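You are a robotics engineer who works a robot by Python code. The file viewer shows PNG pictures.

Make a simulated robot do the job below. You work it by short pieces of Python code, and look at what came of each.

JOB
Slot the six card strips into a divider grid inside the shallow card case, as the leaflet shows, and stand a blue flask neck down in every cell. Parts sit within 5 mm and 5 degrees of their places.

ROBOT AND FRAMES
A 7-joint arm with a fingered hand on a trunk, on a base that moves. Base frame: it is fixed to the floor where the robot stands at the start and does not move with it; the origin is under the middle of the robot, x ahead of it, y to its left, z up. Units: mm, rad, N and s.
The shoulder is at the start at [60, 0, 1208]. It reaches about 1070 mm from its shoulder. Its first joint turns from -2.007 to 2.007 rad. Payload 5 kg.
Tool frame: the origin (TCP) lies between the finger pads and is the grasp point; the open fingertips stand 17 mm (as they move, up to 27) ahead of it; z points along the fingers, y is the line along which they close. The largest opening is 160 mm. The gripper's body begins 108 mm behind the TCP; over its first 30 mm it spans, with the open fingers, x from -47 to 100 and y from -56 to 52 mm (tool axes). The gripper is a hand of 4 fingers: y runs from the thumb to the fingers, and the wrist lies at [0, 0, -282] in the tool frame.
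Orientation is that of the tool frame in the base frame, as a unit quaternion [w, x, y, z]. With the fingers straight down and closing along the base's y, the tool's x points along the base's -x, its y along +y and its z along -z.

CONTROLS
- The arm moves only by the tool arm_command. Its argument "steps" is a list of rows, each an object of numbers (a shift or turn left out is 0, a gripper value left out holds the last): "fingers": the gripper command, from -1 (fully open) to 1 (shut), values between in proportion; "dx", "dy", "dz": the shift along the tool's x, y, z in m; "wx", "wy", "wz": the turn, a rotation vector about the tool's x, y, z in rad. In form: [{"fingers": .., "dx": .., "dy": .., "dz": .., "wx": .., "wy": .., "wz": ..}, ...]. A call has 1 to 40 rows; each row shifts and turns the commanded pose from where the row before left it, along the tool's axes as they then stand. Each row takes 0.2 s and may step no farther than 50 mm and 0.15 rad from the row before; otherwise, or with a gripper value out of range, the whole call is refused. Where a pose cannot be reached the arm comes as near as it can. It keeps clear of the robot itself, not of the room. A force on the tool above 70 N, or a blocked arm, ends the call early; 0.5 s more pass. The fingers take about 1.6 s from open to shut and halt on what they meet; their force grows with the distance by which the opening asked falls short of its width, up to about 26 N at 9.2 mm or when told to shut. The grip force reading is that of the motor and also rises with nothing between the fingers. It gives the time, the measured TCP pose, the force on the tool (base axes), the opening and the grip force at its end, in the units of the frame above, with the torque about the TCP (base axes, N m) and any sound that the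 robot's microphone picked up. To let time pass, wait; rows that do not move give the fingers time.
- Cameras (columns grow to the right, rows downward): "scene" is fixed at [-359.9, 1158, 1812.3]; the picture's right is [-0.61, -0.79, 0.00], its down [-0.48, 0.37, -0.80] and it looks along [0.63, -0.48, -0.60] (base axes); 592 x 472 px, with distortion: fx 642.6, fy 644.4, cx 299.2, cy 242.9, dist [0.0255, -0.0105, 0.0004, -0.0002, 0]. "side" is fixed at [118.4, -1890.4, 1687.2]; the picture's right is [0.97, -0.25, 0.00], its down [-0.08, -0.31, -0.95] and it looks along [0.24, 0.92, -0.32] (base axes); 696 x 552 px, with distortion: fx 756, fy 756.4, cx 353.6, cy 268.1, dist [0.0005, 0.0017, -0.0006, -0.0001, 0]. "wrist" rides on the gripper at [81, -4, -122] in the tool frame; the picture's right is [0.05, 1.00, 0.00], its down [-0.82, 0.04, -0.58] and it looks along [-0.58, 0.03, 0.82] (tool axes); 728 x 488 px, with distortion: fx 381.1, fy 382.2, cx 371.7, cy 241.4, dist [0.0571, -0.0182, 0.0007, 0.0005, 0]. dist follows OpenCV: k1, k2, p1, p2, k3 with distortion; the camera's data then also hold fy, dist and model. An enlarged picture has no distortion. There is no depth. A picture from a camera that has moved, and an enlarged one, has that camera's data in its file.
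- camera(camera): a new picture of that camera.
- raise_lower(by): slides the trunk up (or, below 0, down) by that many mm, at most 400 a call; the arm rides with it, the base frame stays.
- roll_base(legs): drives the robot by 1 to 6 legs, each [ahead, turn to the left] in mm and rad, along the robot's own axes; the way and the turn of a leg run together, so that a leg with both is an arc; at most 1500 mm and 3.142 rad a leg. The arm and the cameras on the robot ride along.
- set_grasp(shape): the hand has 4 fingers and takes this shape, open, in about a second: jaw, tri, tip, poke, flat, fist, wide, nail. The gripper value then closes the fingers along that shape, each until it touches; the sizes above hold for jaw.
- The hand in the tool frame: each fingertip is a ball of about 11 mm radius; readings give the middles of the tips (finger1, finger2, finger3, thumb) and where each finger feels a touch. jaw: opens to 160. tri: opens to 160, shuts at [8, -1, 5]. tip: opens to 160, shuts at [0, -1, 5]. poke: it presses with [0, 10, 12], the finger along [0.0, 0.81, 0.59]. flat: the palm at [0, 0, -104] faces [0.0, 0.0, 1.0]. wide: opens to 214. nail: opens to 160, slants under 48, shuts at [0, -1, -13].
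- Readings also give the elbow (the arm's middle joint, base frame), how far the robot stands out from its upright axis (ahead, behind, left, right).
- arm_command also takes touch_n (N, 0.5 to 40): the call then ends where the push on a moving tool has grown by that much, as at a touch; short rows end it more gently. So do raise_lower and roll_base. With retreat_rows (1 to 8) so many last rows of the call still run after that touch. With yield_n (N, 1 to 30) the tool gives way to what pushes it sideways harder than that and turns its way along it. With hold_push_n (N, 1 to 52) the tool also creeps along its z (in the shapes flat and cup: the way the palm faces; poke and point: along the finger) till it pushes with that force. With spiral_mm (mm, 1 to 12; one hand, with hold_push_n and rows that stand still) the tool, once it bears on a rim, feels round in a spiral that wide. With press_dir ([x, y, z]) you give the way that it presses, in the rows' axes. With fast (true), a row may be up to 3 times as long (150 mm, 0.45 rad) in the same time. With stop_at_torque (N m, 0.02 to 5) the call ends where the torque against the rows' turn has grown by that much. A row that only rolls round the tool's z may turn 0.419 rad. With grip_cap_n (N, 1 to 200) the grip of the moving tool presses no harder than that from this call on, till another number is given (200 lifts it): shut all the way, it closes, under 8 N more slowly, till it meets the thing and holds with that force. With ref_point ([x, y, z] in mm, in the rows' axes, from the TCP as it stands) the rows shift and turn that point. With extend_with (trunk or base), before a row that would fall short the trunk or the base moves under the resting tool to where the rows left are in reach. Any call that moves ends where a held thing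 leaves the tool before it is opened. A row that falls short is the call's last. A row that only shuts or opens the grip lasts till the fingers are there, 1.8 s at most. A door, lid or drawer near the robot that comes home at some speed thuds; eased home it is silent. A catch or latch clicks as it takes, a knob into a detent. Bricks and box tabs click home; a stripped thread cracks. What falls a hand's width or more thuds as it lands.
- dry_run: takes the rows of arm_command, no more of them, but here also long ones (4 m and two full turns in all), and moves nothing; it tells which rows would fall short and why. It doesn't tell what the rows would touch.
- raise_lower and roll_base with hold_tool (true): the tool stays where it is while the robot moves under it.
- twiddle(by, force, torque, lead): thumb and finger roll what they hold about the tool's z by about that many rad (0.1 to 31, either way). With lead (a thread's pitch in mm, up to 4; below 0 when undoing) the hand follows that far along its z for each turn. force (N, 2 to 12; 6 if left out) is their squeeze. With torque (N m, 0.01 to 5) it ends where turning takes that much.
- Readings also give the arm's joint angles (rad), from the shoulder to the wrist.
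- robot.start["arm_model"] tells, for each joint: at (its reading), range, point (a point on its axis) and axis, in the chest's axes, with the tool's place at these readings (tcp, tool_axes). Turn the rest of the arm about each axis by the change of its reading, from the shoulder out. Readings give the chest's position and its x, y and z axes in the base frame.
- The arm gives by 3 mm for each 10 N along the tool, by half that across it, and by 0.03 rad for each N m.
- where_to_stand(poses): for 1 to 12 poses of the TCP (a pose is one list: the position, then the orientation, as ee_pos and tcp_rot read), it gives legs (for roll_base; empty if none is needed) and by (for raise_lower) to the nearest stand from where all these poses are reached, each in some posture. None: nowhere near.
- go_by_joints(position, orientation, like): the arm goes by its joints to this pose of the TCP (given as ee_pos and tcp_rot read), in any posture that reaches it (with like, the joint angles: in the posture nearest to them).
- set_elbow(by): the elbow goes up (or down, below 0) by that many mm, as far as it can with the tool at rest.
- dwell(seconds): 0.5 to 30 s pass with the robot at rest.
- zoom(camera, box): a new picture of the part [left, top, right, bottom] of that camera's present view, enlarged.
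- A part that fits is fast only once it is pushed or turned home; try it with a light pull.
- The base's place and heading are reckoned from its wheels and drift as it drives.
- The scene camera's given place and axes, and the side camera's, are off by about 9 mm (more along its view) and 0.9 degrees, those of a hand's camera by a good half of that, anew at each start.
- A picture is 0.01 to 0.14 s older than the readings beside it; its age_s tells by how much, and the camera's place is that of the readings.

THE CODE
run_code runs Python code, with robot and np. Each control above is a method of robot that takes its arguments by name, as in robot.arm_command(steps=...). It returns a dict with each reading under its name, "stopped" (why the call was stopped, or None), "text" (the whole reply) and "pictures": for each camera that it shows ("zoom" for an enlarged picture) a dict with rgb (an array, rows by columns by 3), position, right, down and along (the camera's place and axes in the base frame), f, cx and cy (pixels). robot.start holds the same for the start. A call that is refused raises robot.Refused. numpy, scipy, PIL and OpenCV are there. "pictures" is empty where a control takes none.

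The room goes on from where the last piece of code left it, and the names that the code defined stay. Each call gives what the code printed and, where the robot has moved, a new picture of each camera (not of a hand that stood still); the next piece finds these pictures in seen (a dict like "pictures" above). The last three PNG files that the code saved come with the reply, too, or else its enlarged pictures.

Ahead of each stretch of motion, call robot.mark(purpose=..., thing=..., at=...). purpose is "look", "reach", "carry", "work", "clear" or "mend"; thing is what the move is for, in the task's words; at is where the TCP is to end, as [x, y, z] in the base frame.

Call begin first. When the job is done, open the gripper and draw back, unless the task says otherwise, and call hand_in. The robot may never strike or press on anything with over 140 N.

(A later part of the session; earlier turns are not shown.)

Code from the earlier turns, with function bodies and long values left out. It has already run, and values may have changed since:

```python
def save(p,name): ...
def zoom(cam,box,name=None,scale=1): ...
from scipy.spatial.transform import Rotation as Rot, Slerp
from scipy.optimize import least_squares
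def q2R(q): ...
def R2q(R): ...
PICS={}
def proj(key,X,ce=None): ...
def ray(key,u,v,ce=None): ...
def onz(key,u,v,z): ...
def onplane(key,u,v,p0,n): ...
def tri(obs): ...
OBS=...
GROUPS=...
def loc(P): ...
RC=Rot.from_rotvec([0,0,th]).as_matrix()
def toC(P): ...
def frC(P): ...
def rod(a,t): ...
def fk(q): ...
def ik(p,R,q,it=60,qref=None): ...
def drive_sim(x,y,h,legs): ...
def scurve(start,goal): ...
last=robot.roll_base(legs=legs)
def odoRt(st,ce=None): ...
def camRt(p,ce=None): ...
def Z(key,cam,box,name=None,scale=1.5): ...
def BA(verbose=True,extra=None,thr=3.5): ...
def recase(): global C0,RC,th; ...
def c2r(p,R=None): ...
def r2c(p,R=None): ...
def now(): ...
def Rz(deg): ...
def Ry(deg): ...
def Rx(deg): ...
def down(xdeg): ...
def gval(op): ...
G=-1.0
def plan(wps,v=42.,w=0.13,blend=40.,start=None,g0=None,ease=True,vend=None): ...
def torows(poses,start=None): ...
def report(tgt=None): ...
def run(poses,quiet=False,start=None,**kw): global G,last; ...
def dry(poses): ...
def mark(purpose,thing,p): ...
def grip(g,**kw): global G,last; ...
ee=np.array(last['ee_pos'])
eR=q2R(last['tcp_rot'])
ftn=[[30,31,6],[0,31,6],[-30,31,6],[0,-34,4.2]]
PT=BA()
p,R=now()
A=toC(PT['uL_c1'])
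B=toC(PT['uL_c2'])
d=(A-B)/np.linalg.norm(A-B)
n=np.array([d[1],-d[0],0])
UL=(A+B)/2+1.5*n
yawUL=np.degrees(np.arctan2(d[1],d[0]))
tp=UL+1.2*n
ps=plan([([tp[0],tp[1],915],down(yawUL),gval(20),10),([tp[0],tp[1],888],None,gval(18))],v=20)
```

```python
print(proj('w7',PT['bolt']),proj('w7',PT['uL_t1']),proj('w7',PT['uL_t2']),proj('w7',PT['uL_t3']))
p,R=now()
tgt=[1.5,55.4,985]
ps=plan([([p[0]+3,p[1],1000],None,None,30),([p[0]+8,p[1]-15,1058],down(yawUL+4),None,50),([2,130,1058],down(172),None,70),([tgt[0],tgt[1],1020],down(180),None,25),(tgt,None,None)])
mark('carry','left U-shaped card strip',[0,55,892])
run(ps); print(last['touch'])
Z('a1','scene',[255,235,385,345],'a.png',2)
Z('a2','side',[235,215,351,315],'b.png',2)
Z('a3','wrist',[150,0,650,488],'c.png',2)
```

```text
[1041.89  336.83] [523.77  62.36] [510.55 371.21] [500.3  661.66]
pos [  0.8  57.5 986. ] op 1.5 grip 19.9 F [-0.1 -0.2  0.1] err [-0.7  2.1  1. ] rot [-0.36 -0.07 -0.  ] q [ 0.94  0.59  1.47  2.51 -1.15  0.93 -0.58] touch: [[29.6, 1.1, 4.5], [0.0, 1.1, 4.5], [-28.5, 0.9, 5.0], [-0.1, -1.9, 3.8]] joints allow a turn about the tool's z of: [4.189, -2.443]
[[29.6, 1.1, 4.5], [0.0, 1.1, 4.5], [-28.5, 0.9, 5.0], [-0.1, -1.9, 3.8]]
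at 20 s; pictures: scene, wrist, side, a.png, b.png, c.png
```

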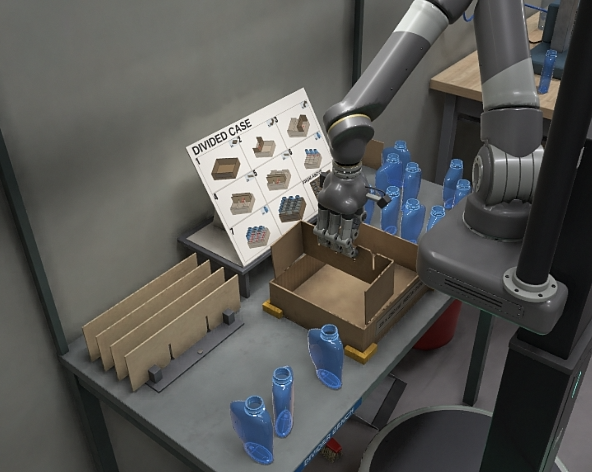

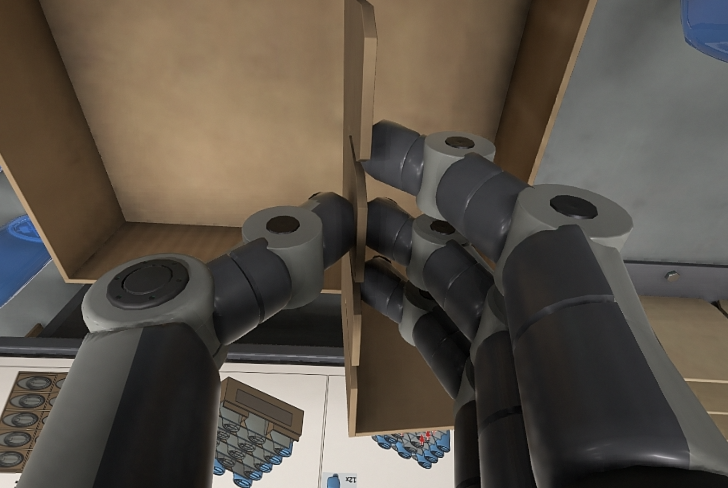

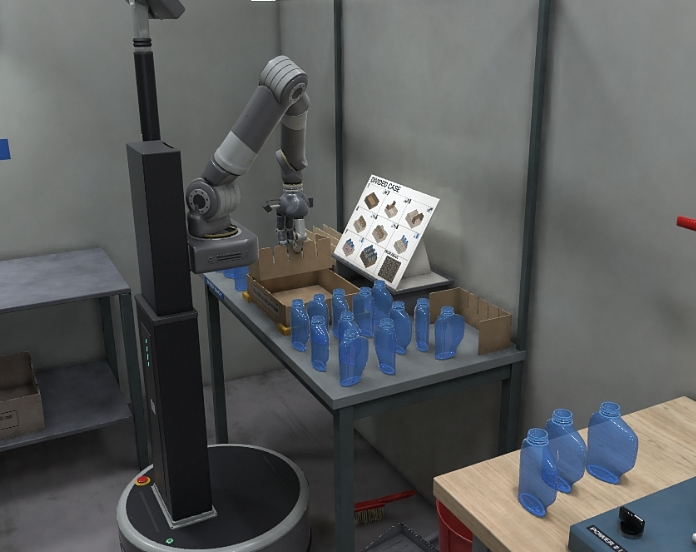

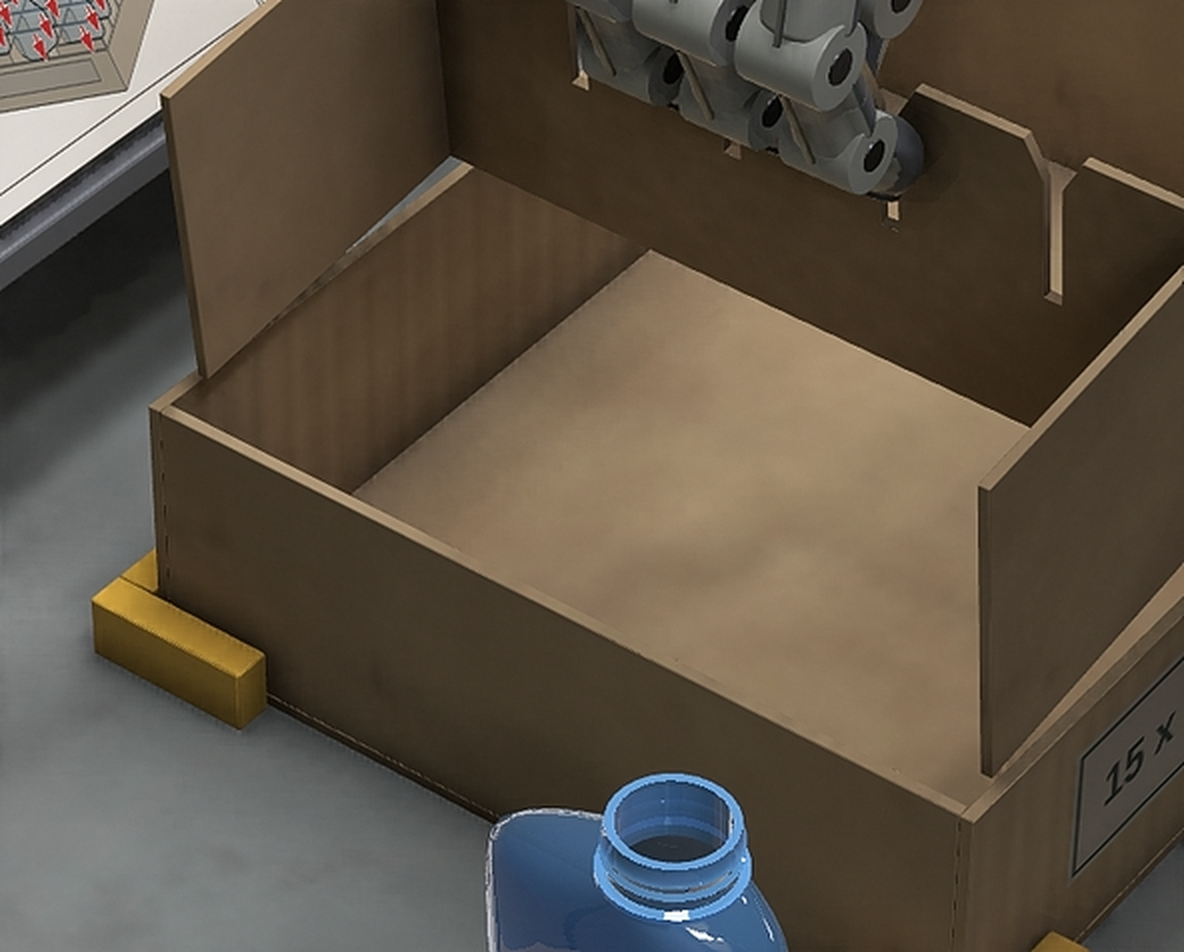

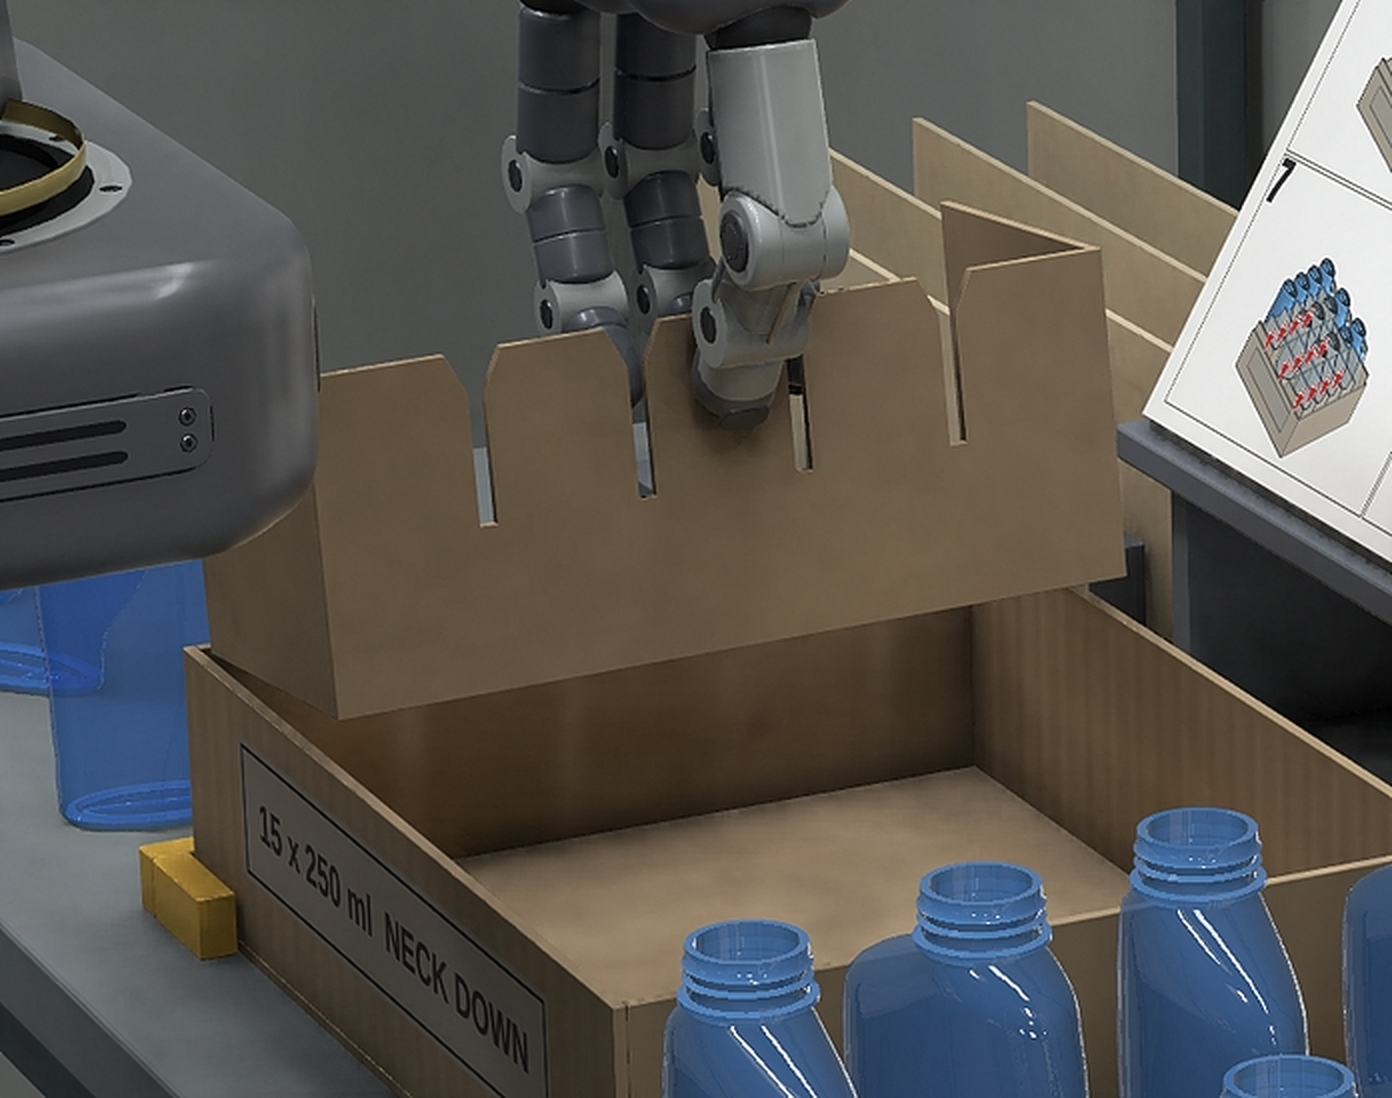

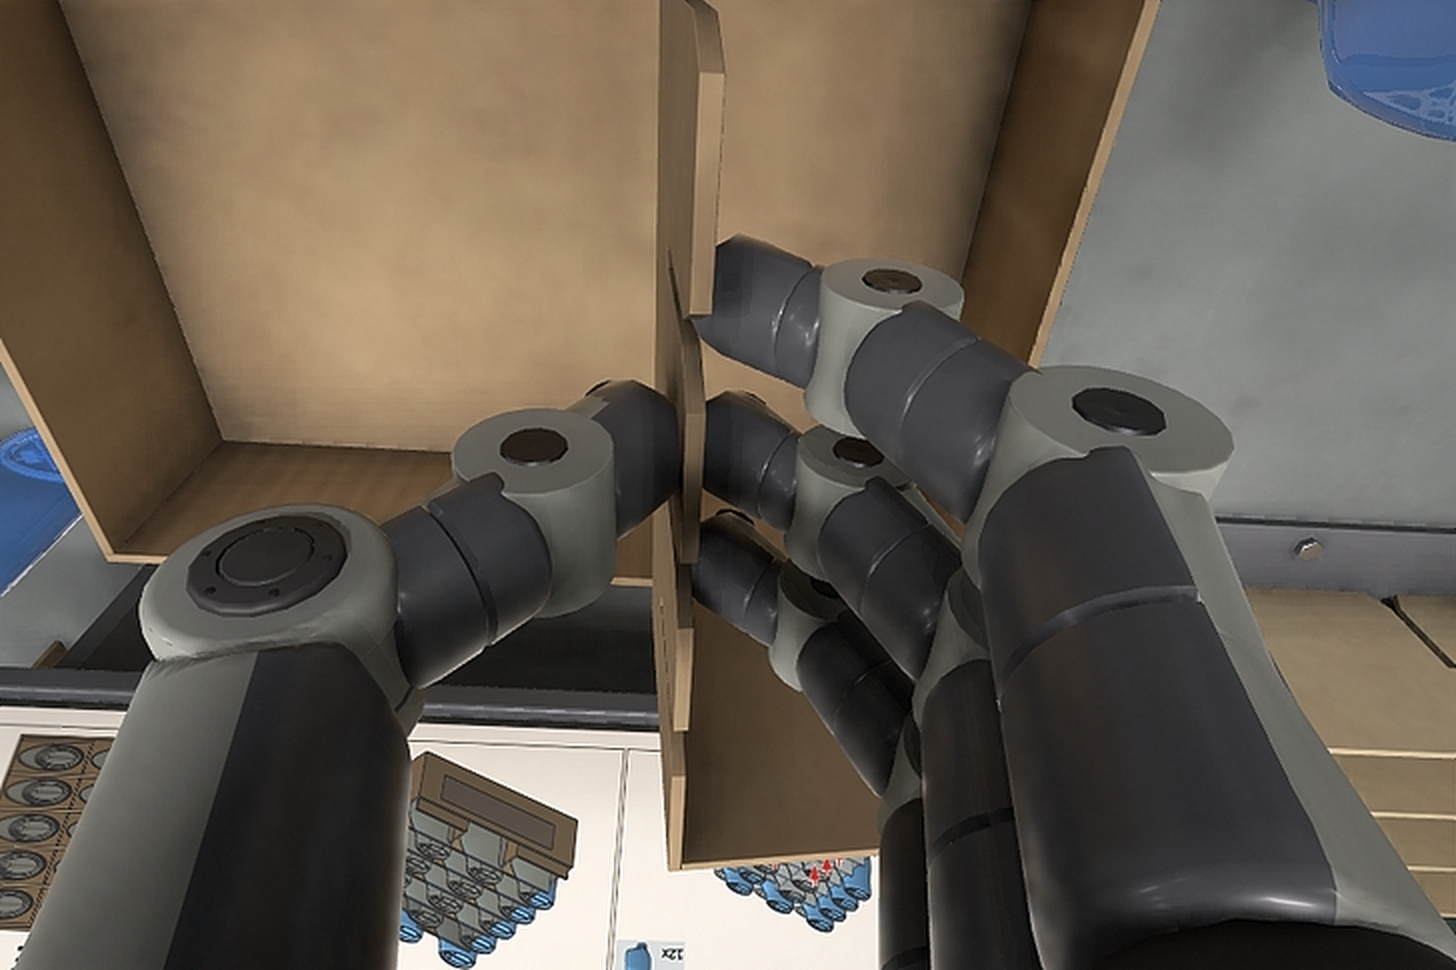

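```python
def fitpose(obs,p0,R0,verbose=True):
    def f(x):
        R=Rot.from_rotvec(x[3:]).as_matrix()@R0
        return np.concatenate([proj(k,frC(p0+x[:3]+R@np.array(m,float)))-[u,v] for k,u,v,m in obs])
    s=least_squares(f,np.zeros(6),x_scale=[1,1,1,.01,.01,.01],loss='soft_l1',f_scale=2)
    R=Rot.from_rotvec(s.x[3:]).as_matrix()@R0
    if verbose: print('fit p',p0+s.x[:3],'rot',np.degrees(s.x[3:]),'res',f(s.x).round(0))
    return p0+s.x[:3],R
print([toC(PT[k]) for k in ['cBL','cBR','cFL','cFR']])
print(proj('a1',PT['cBL']),proj('a1',PT['cFL']),proj('a2',PT['cFL']),proj('a2',PT['cFR']),proj('a3',PT['cBR']),proj('a3',PT['bolt']))
obs=[('a1',160,96,(125,108,100)),('a1',171,100,(122,108,100)),('a1',207,378,(122,108,0)),('a1',451,156,(122,3,0)),('a1',989,491,(-125,108,100)),('a1',978,486,(-122,108,100)),('a1',992,777,(-125,108,0)),
('a2',1100,248,(125,0,100)),('a2',1126,575,(125,0,0)),('a2',338,719,(-125,0,0)),('a2',942,203,(122,108,100)),('a2',443,357,(-82.7,0,100)),('a2',498,347,(-65.6,0,100)),('a2',968,270,(82.7,0,100))]
pU,RU=fitpose(obs,np.array([0,53,895.]),np.eye(3))
for m in [(125,0,0),(125,108,0),(-125,0,0),(-125,108,0)]: print(m,pU+RU@m)
p,R=now(); print('in tool',(pU-p)@R)
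print(proj('a3',frC(pU+RU@[125,0,100])),proj('a3',frC(pU+RU@[-65.6,0,100])))
```

```text
[array([129.24, 167.11, 884.95]), array([ 129.85, -167.24,  884.82]), array([-129.37,  166.73,  884.81]), array([-129.72, -166.6 ,  884.73])]
[149.36 408.88] [971.05 822.58] [184.56 647.82] [ 615.21 1009.37] [ 99.66 552.96] [1321.63  545.71]
fit p [ -1.06  45.12 900.61] rot [-6.81 -0.68 -0.06] res [-0. -2. -2. -2.  1.  2.  0. -1. -0. -0. -0. -0.  0.  2. -1.  0. -1.  2.  1.  2. -3.  1.  0. -1.  1. -0.  1. -1.]
(125, 0, 0) [123.93  45.08 902.1 ]
(125, 108, 0) [124.12 152.31 889.29]
(-125, 0, 0) [-126.05   45.17  899.12]
(-125, 108, 0) [-125.86  152.41  886.31]
in tool [  1.95 -11.84  85.46]
[666.13 862.99] [696.23  34.6 ]
at 20 s; pictures: none, as the robot has not moved
```

```python
def hand_for(pd,Rd):
    # INH: part pose in tool frame
    R=Rd@INH[1].T; return np.array(pd,float)-R@INH[0],R
p,R=now(); INH=((pU-p)@R,R.T@RU)
h1=hand_for([-1.5,51.5,891],Ry(1.5))
hm=hand_for([-1.5,49,897],Ry(0.5)@Rx(-2.5))
run(plan([(hm[0],hm[1],None,5),(h1[0],h1[1],None)],v=8,w=0.04))
Z('a1','scene',[255,235,385,345],'a.png',2)
Z('a2','side',[235,215,351,315],'b.png',2)
for k in ['a1','a2']: print([proj(k,frC(np.array([-1.5,51.5,891])+Ry(1.5)@m)).round(0).tolist() for m in [(125,108,100),(122,108,0),(122,3,0),(-125,108,100),(-125,108,0),(125,0,100),(125,0,0),(-125,0,0)]])
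```

```text
pos [  4.   52.7 977.8] op 1.1 grip 19.5 F [ 0.3 -0.2  0.1] err [ 0.4 -0.9  0.7] rot [ 0.28 -0.09 -0.07] q [ 1.05  0.69  1.46  2.51 -1.13  0.88 -0.68] touch: [[29.7, 1.1, 5.4], [-0.2, 1.3, 5.7], [-29.9, 0.2, 5.7], [-0.1, -2.9, 4.4]] joints allow a turn about the tool's z of: [4.538, -2.443]
[[162.0, 84.0], [193.0, 399.0], [439.0, 207.0], [990.0, 446.0], [979.0, 772.0], [425.0, -106.0], [437.0, 198.0], [1217.0, 539.0]]
[[964.0, 207.0], [955.0, 519.0], [1102.0, 615.0], [191.0, 300.0], [200.0, 623.0], [1117.0, 296.0], [1115.0, 616.0], [330.0, 730.0]]
at 22 s; pictures: scene, wrist, side, a.png, b.png
```

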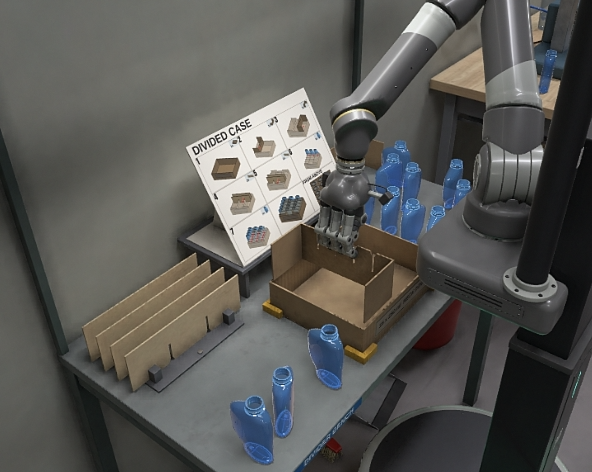

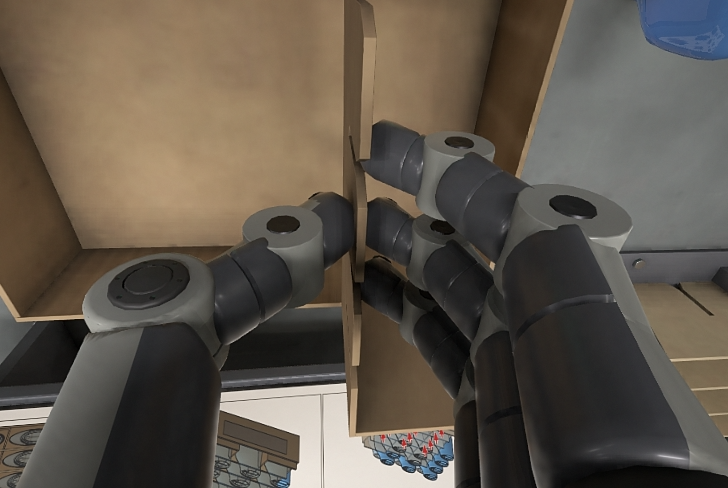

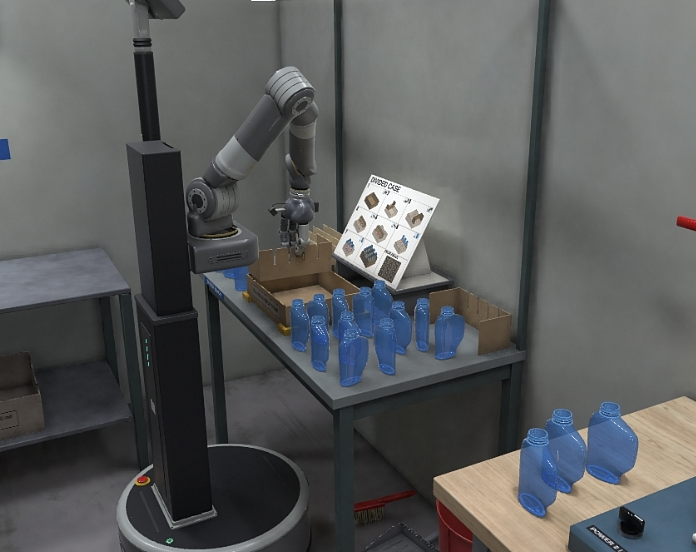

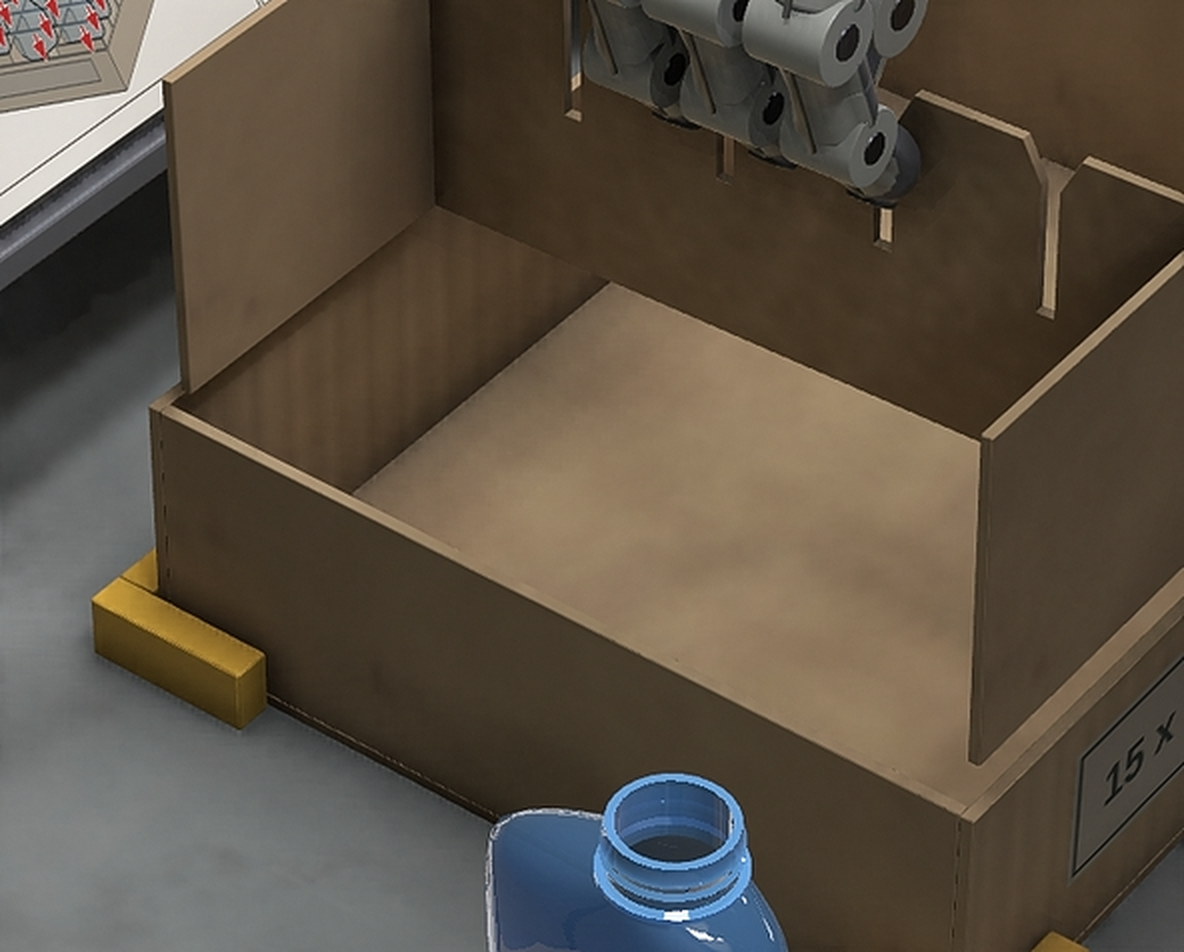

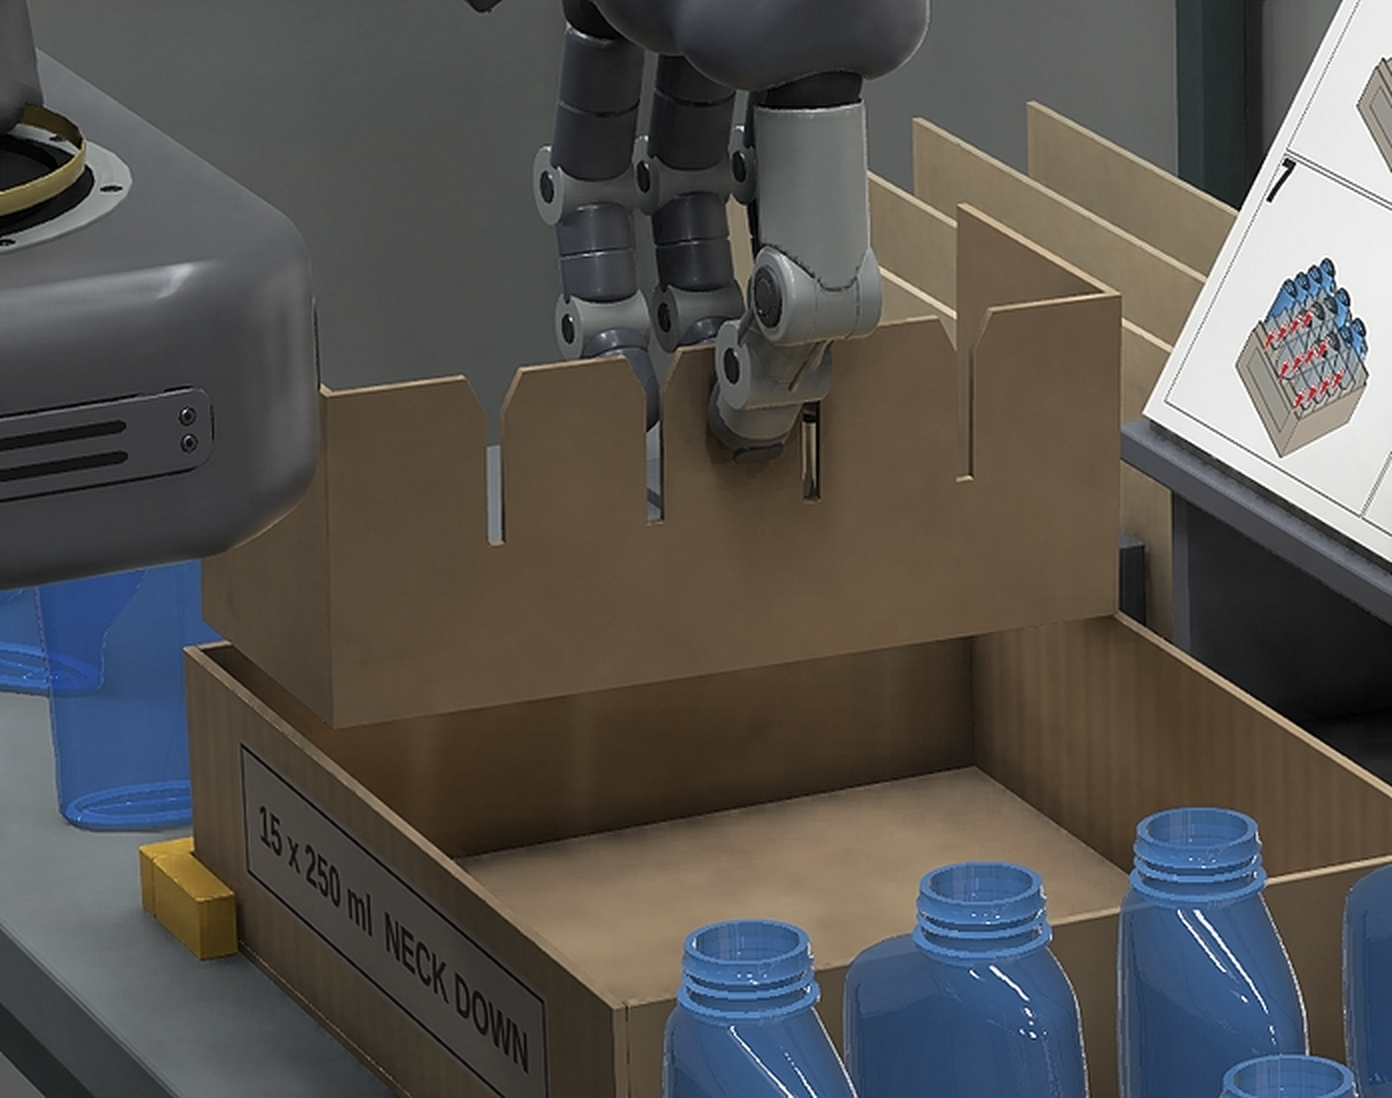

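```python
obs=[('a1',162,80,(125,108,100)),('a1',173,84,(122,108,100)),('a1',189,394,(122,108,0)),('a1',436,205,(122,3,0)),('a1',992,442,(-125,108,100)),('a1',981,436,(-122,108,100)),('a1',980,765,(-125,108,0)),
('a2',1120,294,(125,0,100)),('a2',1118,613,(125,0,0)),('a2',333,728,(-125,0,0)),('a2',957,205,(122,108,100)),('a2',464,377,(-82.7,0,100)),('a2',521,369,(-65.6,0,100)),('a2',991,311,(82.7,0,100)),('a2',202,618,(-125,108,0)),('a2',327,396,(-125,0,100))]
pU,RU=fitpose(obs,np.array([0,53,895.]),np.eye(3))
for m in [(125,0,0),(125,108,0),(-125,0,0),(-125,108,0)]: print(m,pU+RU@m)
print([toC(onz(k,u,v,884.85)) for k,u,v in [('k1',158,163),('k1',1028,598),('k2',167,148),('k2',1020,490)]])
```

```text
fit p [ -0.8   51.34 891.55] rot [0.26 1.47 0.16] res [-0. -1. -2. -1.  2.  1.  0. -0. -0. -2. -0. -1. -1.  2. -0. -0. -1.  1.  0.  1. -1.  0.  1.  0.  0.  1. -0. -1.  0.  2. -1. -1.]
(125, 0, 0) [124.16  51.7  888.34]
(125, 108, 0) [123.86 159.69 888.84]
(-125, 0, 0) [-125.76   50.98  894.76]
(-125, 108, 0) [-126.05  158.98  895.25]
[array([125.46, 162.24, 884.85]), array([-125.69,  161.61,  884.85]), array([ 125.33, -161.87,  884.85]), array([-125.55, -162.98,  884.85])]
at 22 s; pictures: none, as the robot has not moved
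```

```python
p,R=now(); INH=((pU-p)@R,R.T@RU)
seq=[([-0.8,51.3,888.5],Ry(1.5)),([-0.6,51.3,885.5],Ry(1.5)),([0.4,51.3,885],Ry(1.5)),([0.5,51.3,883],Ry(1.3)),([0.4,51.3,881],Ry(1.0)),([0.2,51.3,879],Ry(0.6)),([0.0,51.5,876],Ry(0.2)),([-0.1,51.8,872],Ry(0))]
ps=[hand_for(a,b)+(G,) for a,b in seq]
run(ps,touch_n=5); print(last['moment'])
Z('a1','scene',[255,235,385,345],'a.png',1.5)
```

```text
pos [  2.7  53.9 958.1] op 1.1 grip 19.9 F [ 0.7 -0.5 -0.7] err [ 0.3  0.3 -0.2] rot [-0.23  0.37  0.33] q [ 0.98  0.68  1.37  2.53 -1.2   0.8  -0.59] touch: [[30.3, 1.3, 4.9], [0.0, 0.7, 4.8], [-29.4, 0.6, 5.3], [0.4, -1.5, 4.6]] joints allow a turn about the tool's z of: [6.283, -2.443]
[0.0, 0.01, 0.01]
at 24 s; pictures: scene, wrist, side, a.png
```

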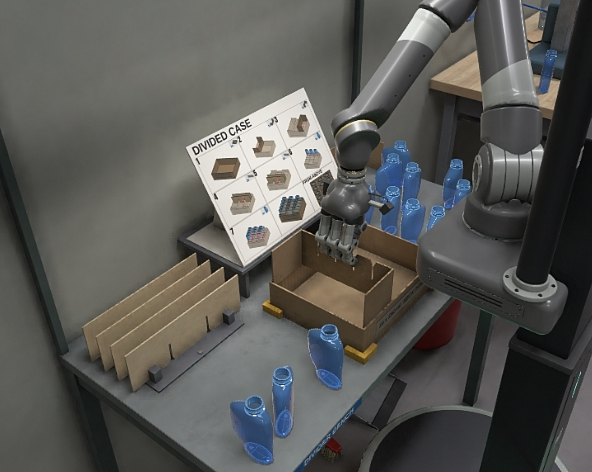

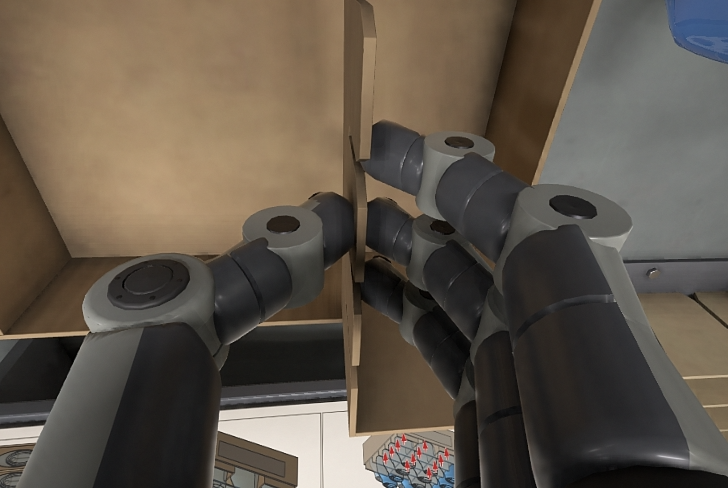

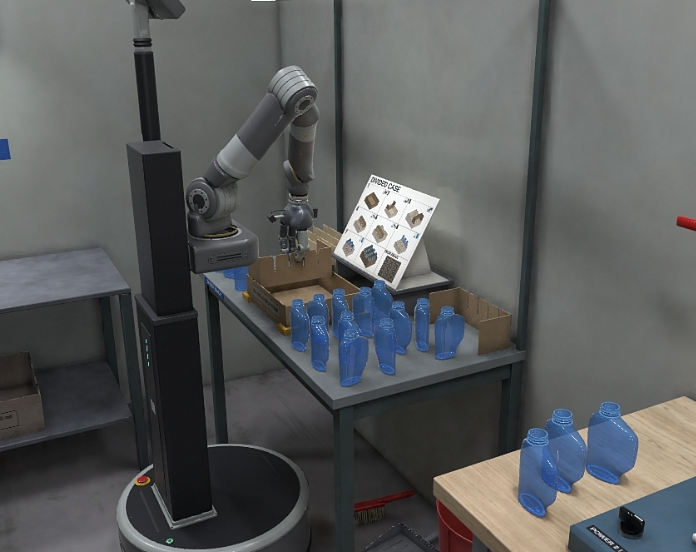

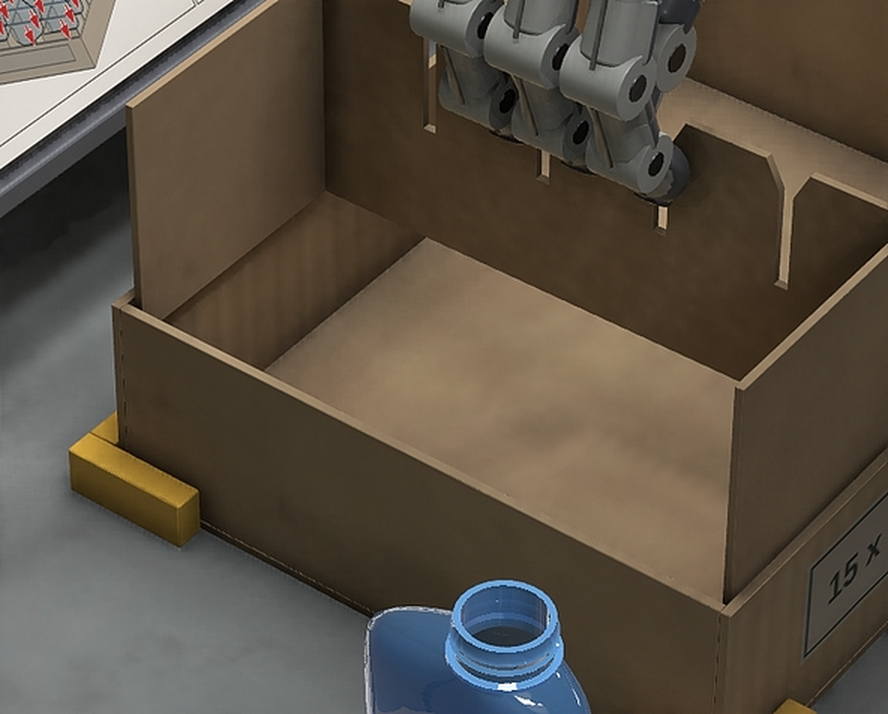

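```python
p,R=now()
ps=plan([(p+[0,0.6,-50],None,None,5),(p+[0,1.0,-70],None,None)],v=8,ease=False)
run(ps,touch_n=4); print(last['moment'],last['chest position'])
Z('a1','scene',[255,235,385,345],'a.png',2)
Z('a2','side',[235,225,351,325],'b.png',1.5)
```

```text
pos [  1.6  54.6 890.5] op 1.1 grip 20.1 F [ 0.4 -0.4  1.3] err [-1.2 -0.3  2.4] rot [-0.01 -0.11 -0.01] q [ 0.74  0.76  1.06  2.53 -1.46  0.65 -0.32] STOPPED: stopped in row 9: the force on the tool changed by as much as was asked; the commanded pose now lies on the row's line, as far along as the tool got touch: [[29.6, 0.5, 4.6], [0.8, 1.2, 5.5], [-30.2, 1.2, 5.0], [0.3, -2.2, 4.1]] joints allow a turn about the tool's z of: [5.76, -2.618] stopped in row 9: the force on the tool changed by as much as was asked; the commanded pose now lies on the row's line, as far along as the tool got
[0.0, 0.01, 0.03] [173.8, 198.7, 1208.0]
at 27 s; pictures: scene, wrist, side, a.png, b.png
```

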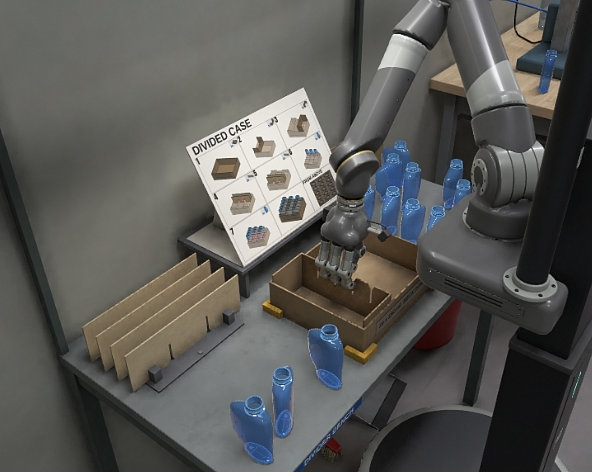

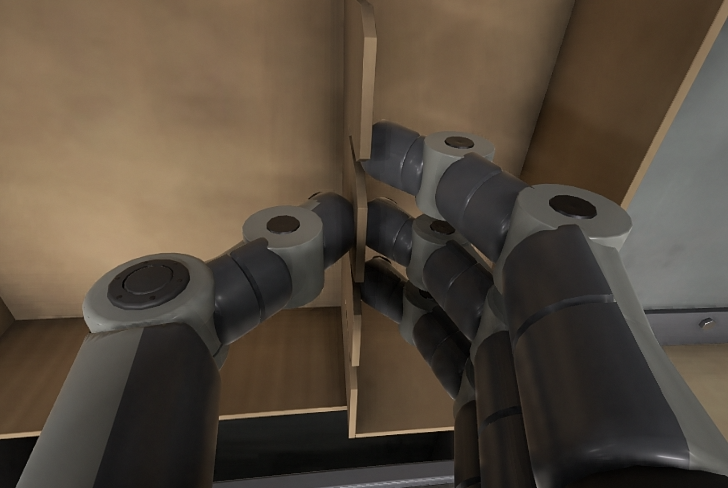

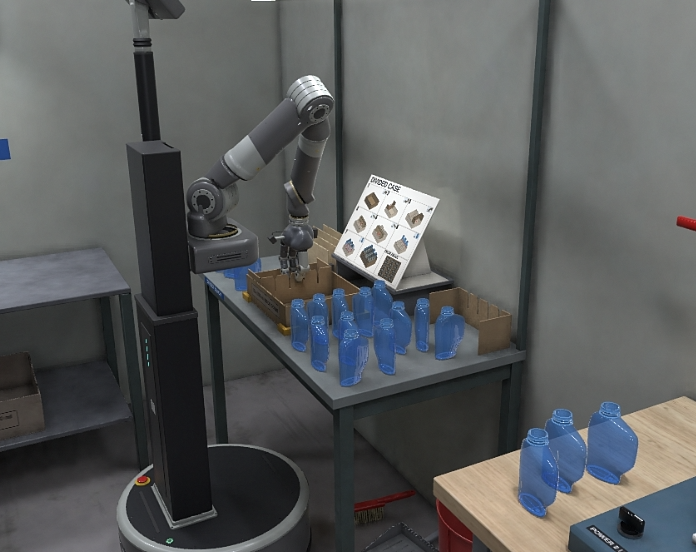

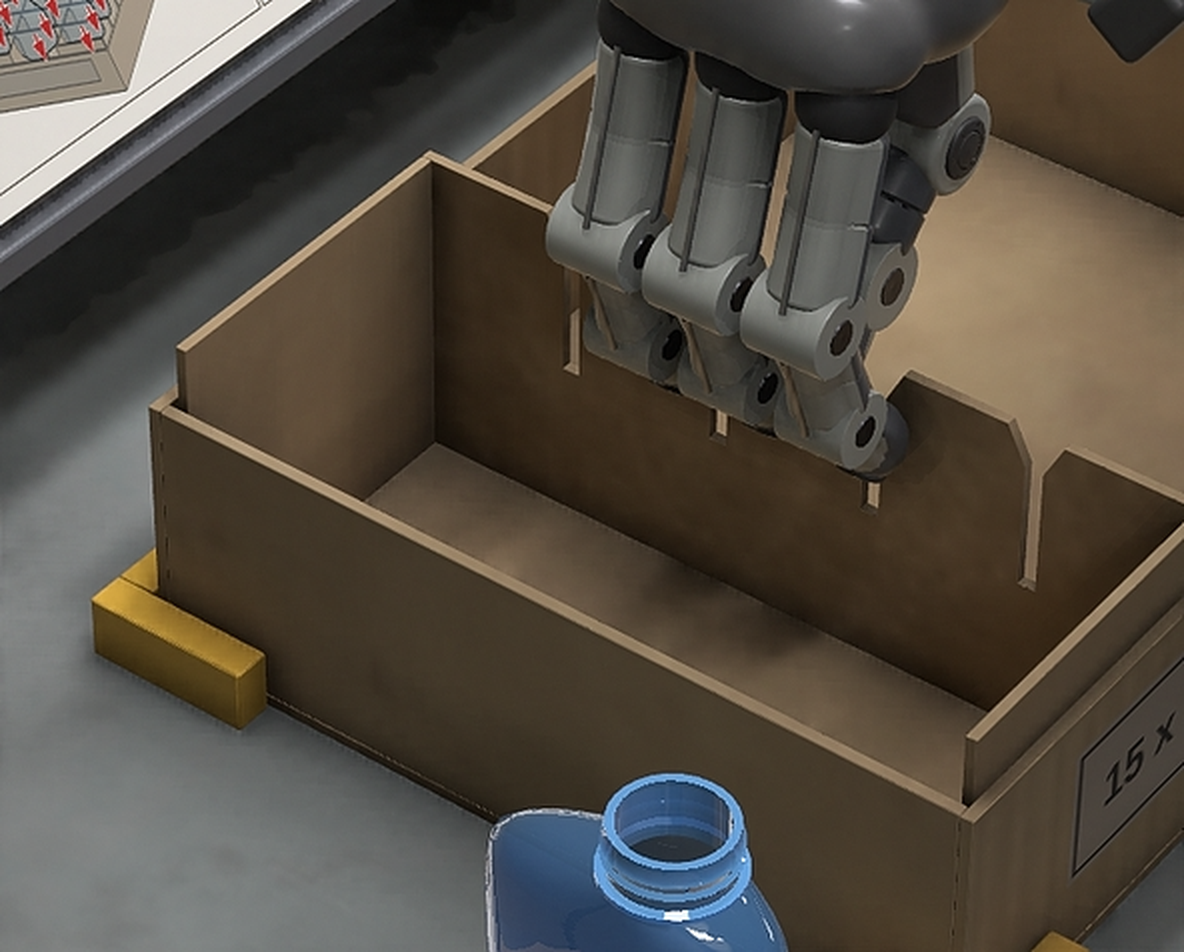

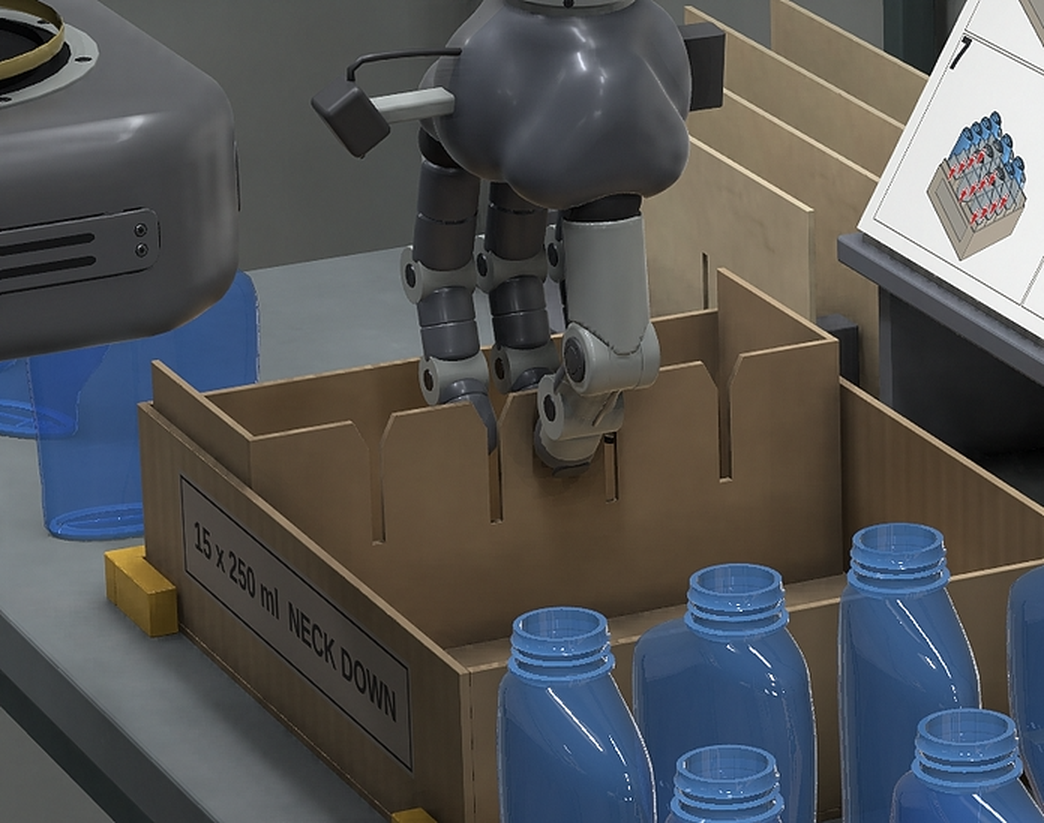

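```python
obs=[('a1',176,347,(125,108,100)),('a1',187,352,(122,108,100)),('a1',430,150,(125,0,100)),('a1',436,442,(122,3,0)),('a1',976,742,(-125,108,100)),('a1',965,737,(-122,108,100)),
('a2',838,341,(125,0,100)),('a2',252,441,(-125,0,100)),('a2',717,269,(122,108,100)),('a2',152,361,(-125,108,100))]
pU,RU=fitpose(obs,np.array([0,53,805.]),np.eye(3))
for k in ['uR_c1','uR_c2','uR_e1','uR_e2']: print(k,toC(PT[k]))
def chestpose():
    Rch=np.array(last['chest axes']).T; return r2c(last['chest position'],Rch)
def ikc(p,R,q=None):
    pc,Rc=chestpose(); return ik((np.array(p)-pc)@Rc,Rc.T@R,last['joint angles'] if q is None else q)
pc,Rc=chestpose(); print(pc,pc+Rc@[60,0,0],np.degrees(np.arctan2(Rc[1,0],Rc[0,0])))
def ikpath(ps,show=4):
    q=last['joint angles']
    for i,(p,R,g) in enumerate(ps):
        q,e=ikc(p,R,q)
        if i%show==0 or i==len(ps)-1 or e>2e-3: print(i,p.round(0),q,round(e,4))
A=toC(PT['uR_c1']);B=toC(PT['uR_c2']); UR=(A+B)/2-[1.5,0,0]; print(UR)
p,R=now()
ps=plan([(p+[0,-4,50],None,gval(30),20),([20,0,1030],down(185),None,60),([250,-400,1030],down(255),None,90),([UR[0]-1,UR[1],980],down(270),None,30),([UR[0]-1,UR[1],935],None,None)],g0=gval(24))
ikpath(ps)
```

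```text
fit p [  0.03  51.79 803.83] rot [-0.15  0.    0.1 ] res [ 0. -0. -2. -1.  0.  1. -0. -0. -0. -0.  0. -0.  0. -0. -2. -0.  0.  1. -0.  1.]
uR_c1 [ 383.47 -554.51  900.13]
uR_c2 [ 383.07 -304.96  900.08]
uR_e1 [ 276.19 -554.22  900.24]
uR_e2 [ 275.87 -305.09  900.07]
[-351.22  -57.81 1208.  ] [-291.22  -57.47 1208.  ] 0.3209389366801146
[ 381.77 -429.73  900.11]
0 [  2.  54. 904.] [ 0.78  0.74  1.11  2.54 -1.4   0.67 -0.38] 0.0
4 [  30.  -17. 1025.] [ 1.3   0.61  1.62  2.45 -1.09  1.06 -1.1 ] 0.0001
8 [ 111. -159. 1030.] [ 1.41  0.76  1.44  2.19 -1.25  1.24 -1.93] 0.0
12 [ 193. -301. 1030.] [ 1.33  0.91  1.26  1.78 -1.35  1.41 -2.75] 0.0
14 [ 237. -369. 1028.] [ 1.28  1.1   1.3   1.51 -1.56  1.62 -3.  ] 0.1574
15 [ 268. -395. 1021.] [ 1.19  1.14  1.25  1.34 -1.57  1.66 -3.  ] 0.3557
16 [ 303. -412. 1009.] [ 1.08  1.19  1.19  1.16 -1.57  1.68 -3.  ] 0.5324
17 [ 341. -421.  995.] [ 0.95  1.25  1.13  0.94 -1.57  1.71 -3.  ] 0.703
18 [ 374. -428.  975.] [ 0.81  1.34  1.07  0.67 -1.57  1.75 -3.  ] 0.8908
19 [ 381. -430.  949.] [ 0.78  1.38  1.06  0.61 -1.57  1.73 -3.  ] 0.9152
20 [ 381. -430.  935.] [ 0.78  1.4   1.06  0.62 -1.57  1.71 -3.  ] 0.9027
at 27 s; pictures: none, as the robot has not moved
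```

```python
print('table back',toC(onz('w5',1092,458,800)),toC(onz('z7',1368,606,800)),toC(onz('z7',1325,607,800)),toC(onz('z4',105,455,800)),toC(onz('z4',40,498,800)))
print('wall foot',toC(onz('h2',865,470,0)),toC(onz('h2',1270,870,0)))
print('left wall foot',toC(onz('h2',0,290,0)),toC(onz('h2',522,175,0)))
print('leaflet',[toC(PT[k]) for k in ['lfBR','lfBL','lfI','lfJ']])
n=np.cross(PT['lfBR']-PT['lfBL'],PT['lfJ']-PT['lfBL']); n/=np.linalg.norm(n)
print(toC(onplane('z9',1154,255,PT['lfBL'],n)),toC(onplane('z9',555,38,PT['lfBL'],n)))
print('shelf',[toC(onz('z9',u,v,900)) for u,v in [(750,1072),(1281,967),(203,737)]],toC(onz('k3',916,380,900)))
Z('t1','side',[430,200,580,380],'a.png',1.5)
```

```text
table back [ 411.52 -250.34  800.  ] [ 409.81 -592.15  800.  ] [ 389.45 -582.52  800.  ] [411.07 490.35 800.  ] [411.3  526.68 800.  ]
wall foot [420.27 471.04   0.  ] [ 420.77 -162.61    0.  ]
left wall foot [-153.42 1153.83    0.  ] [ 380.2  1145.33    0.  ]
leaflet [array([ 195.68, -243.15,  905.12]), array([194.95, 178.08, 905.26]), array([ 329.29, -233.04, 1138.64]), array([ 329.79,  168.73, 1138.67])]
[ 346.06 -240.15 1165.49] [ 345.16  179.31 1165.32]
shelf [array([ 187.63, -245.02,  900.  ]), array([ 407.11, -243.29,  900.  ]), array([189.86, 185.46, 900.  ])] [189.77 189.54 900.  ]
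at 27 s; pictures: a.png
```

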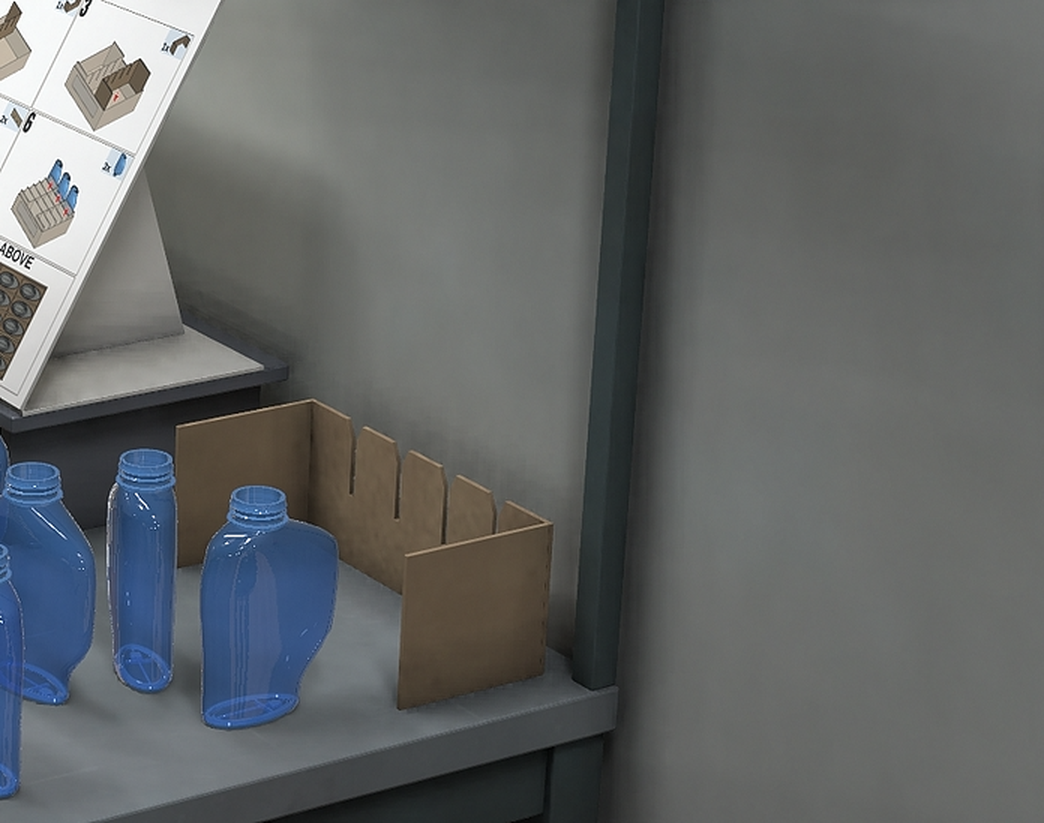

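```python
def toolpt(k,u,v,x):
    P=PICS[k]; t,d=ray(k,u,v); Ro,to=odoRt(P['st']); e=Ro@P['ee']+to; R=Ro@P['eR']
    t=(t-e)@R; d=d@R; return t+d*(x-t[0])/d[0]
for k,L in {'w7':[(693,257,42),(758,275,41),(900,373,43),(1005,410,42),(366,407,13),(293,412,12),(122,510,15),(8,555,14)],'w6':[(1056,292,42),(1130,315,41),(1290,437,43),(1418,485,42),(444,445,13),(360,460,12),(163,585,15),(22,645,14)],'w0':[(1323,325,42),(1411,355,41),(1425,475,43),(164,433,13),(64,465,12),(112,595,15)]}.items():
    print(k,[toolpt(k,*l).round(1).tolist() for l in L])
```

```text
w7 [[42.0, 26.2, -13.3], [41.0, 36.0, -16.7], [43.0, 43.9, -49.4], [42.0, 54.0, -54.9], [13.0, -27.0, -17.5], [12.0, -39.6, -18.7], [15.0, -54.2, -48.7], [14.0, -65.0, -56.9]]
w6 [[42.0, 45.3, -17.8], [41.0, 54.4, -22.2], [43.0, 55.9, -56.6], [42.0, 65.2, -62.7], [13.0, -44.1, -20.7], [12.0, -55.8, -24.5], [15.0, -65.3, -55.9], [14.0, -75.2, -64.9]]
Traceback (most recent call last):
  File "code32", line 6, in <module>
    print(k,[toolpt(k,*l).round(1).tolist() for l in L])
             ~~~~~~^^^^^^
  File "code32", line 3, in toolpt
    P=PICS[k]; t,d=ray(k,u,v); Ro,to=odoRt(P['st']); e=Ro@P['ee']+to; R=Ro@P['eR']
                                           ~^^^^^^
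KeyError: 'st'
at 27 s; pictures: none, as the robot has not moved
```

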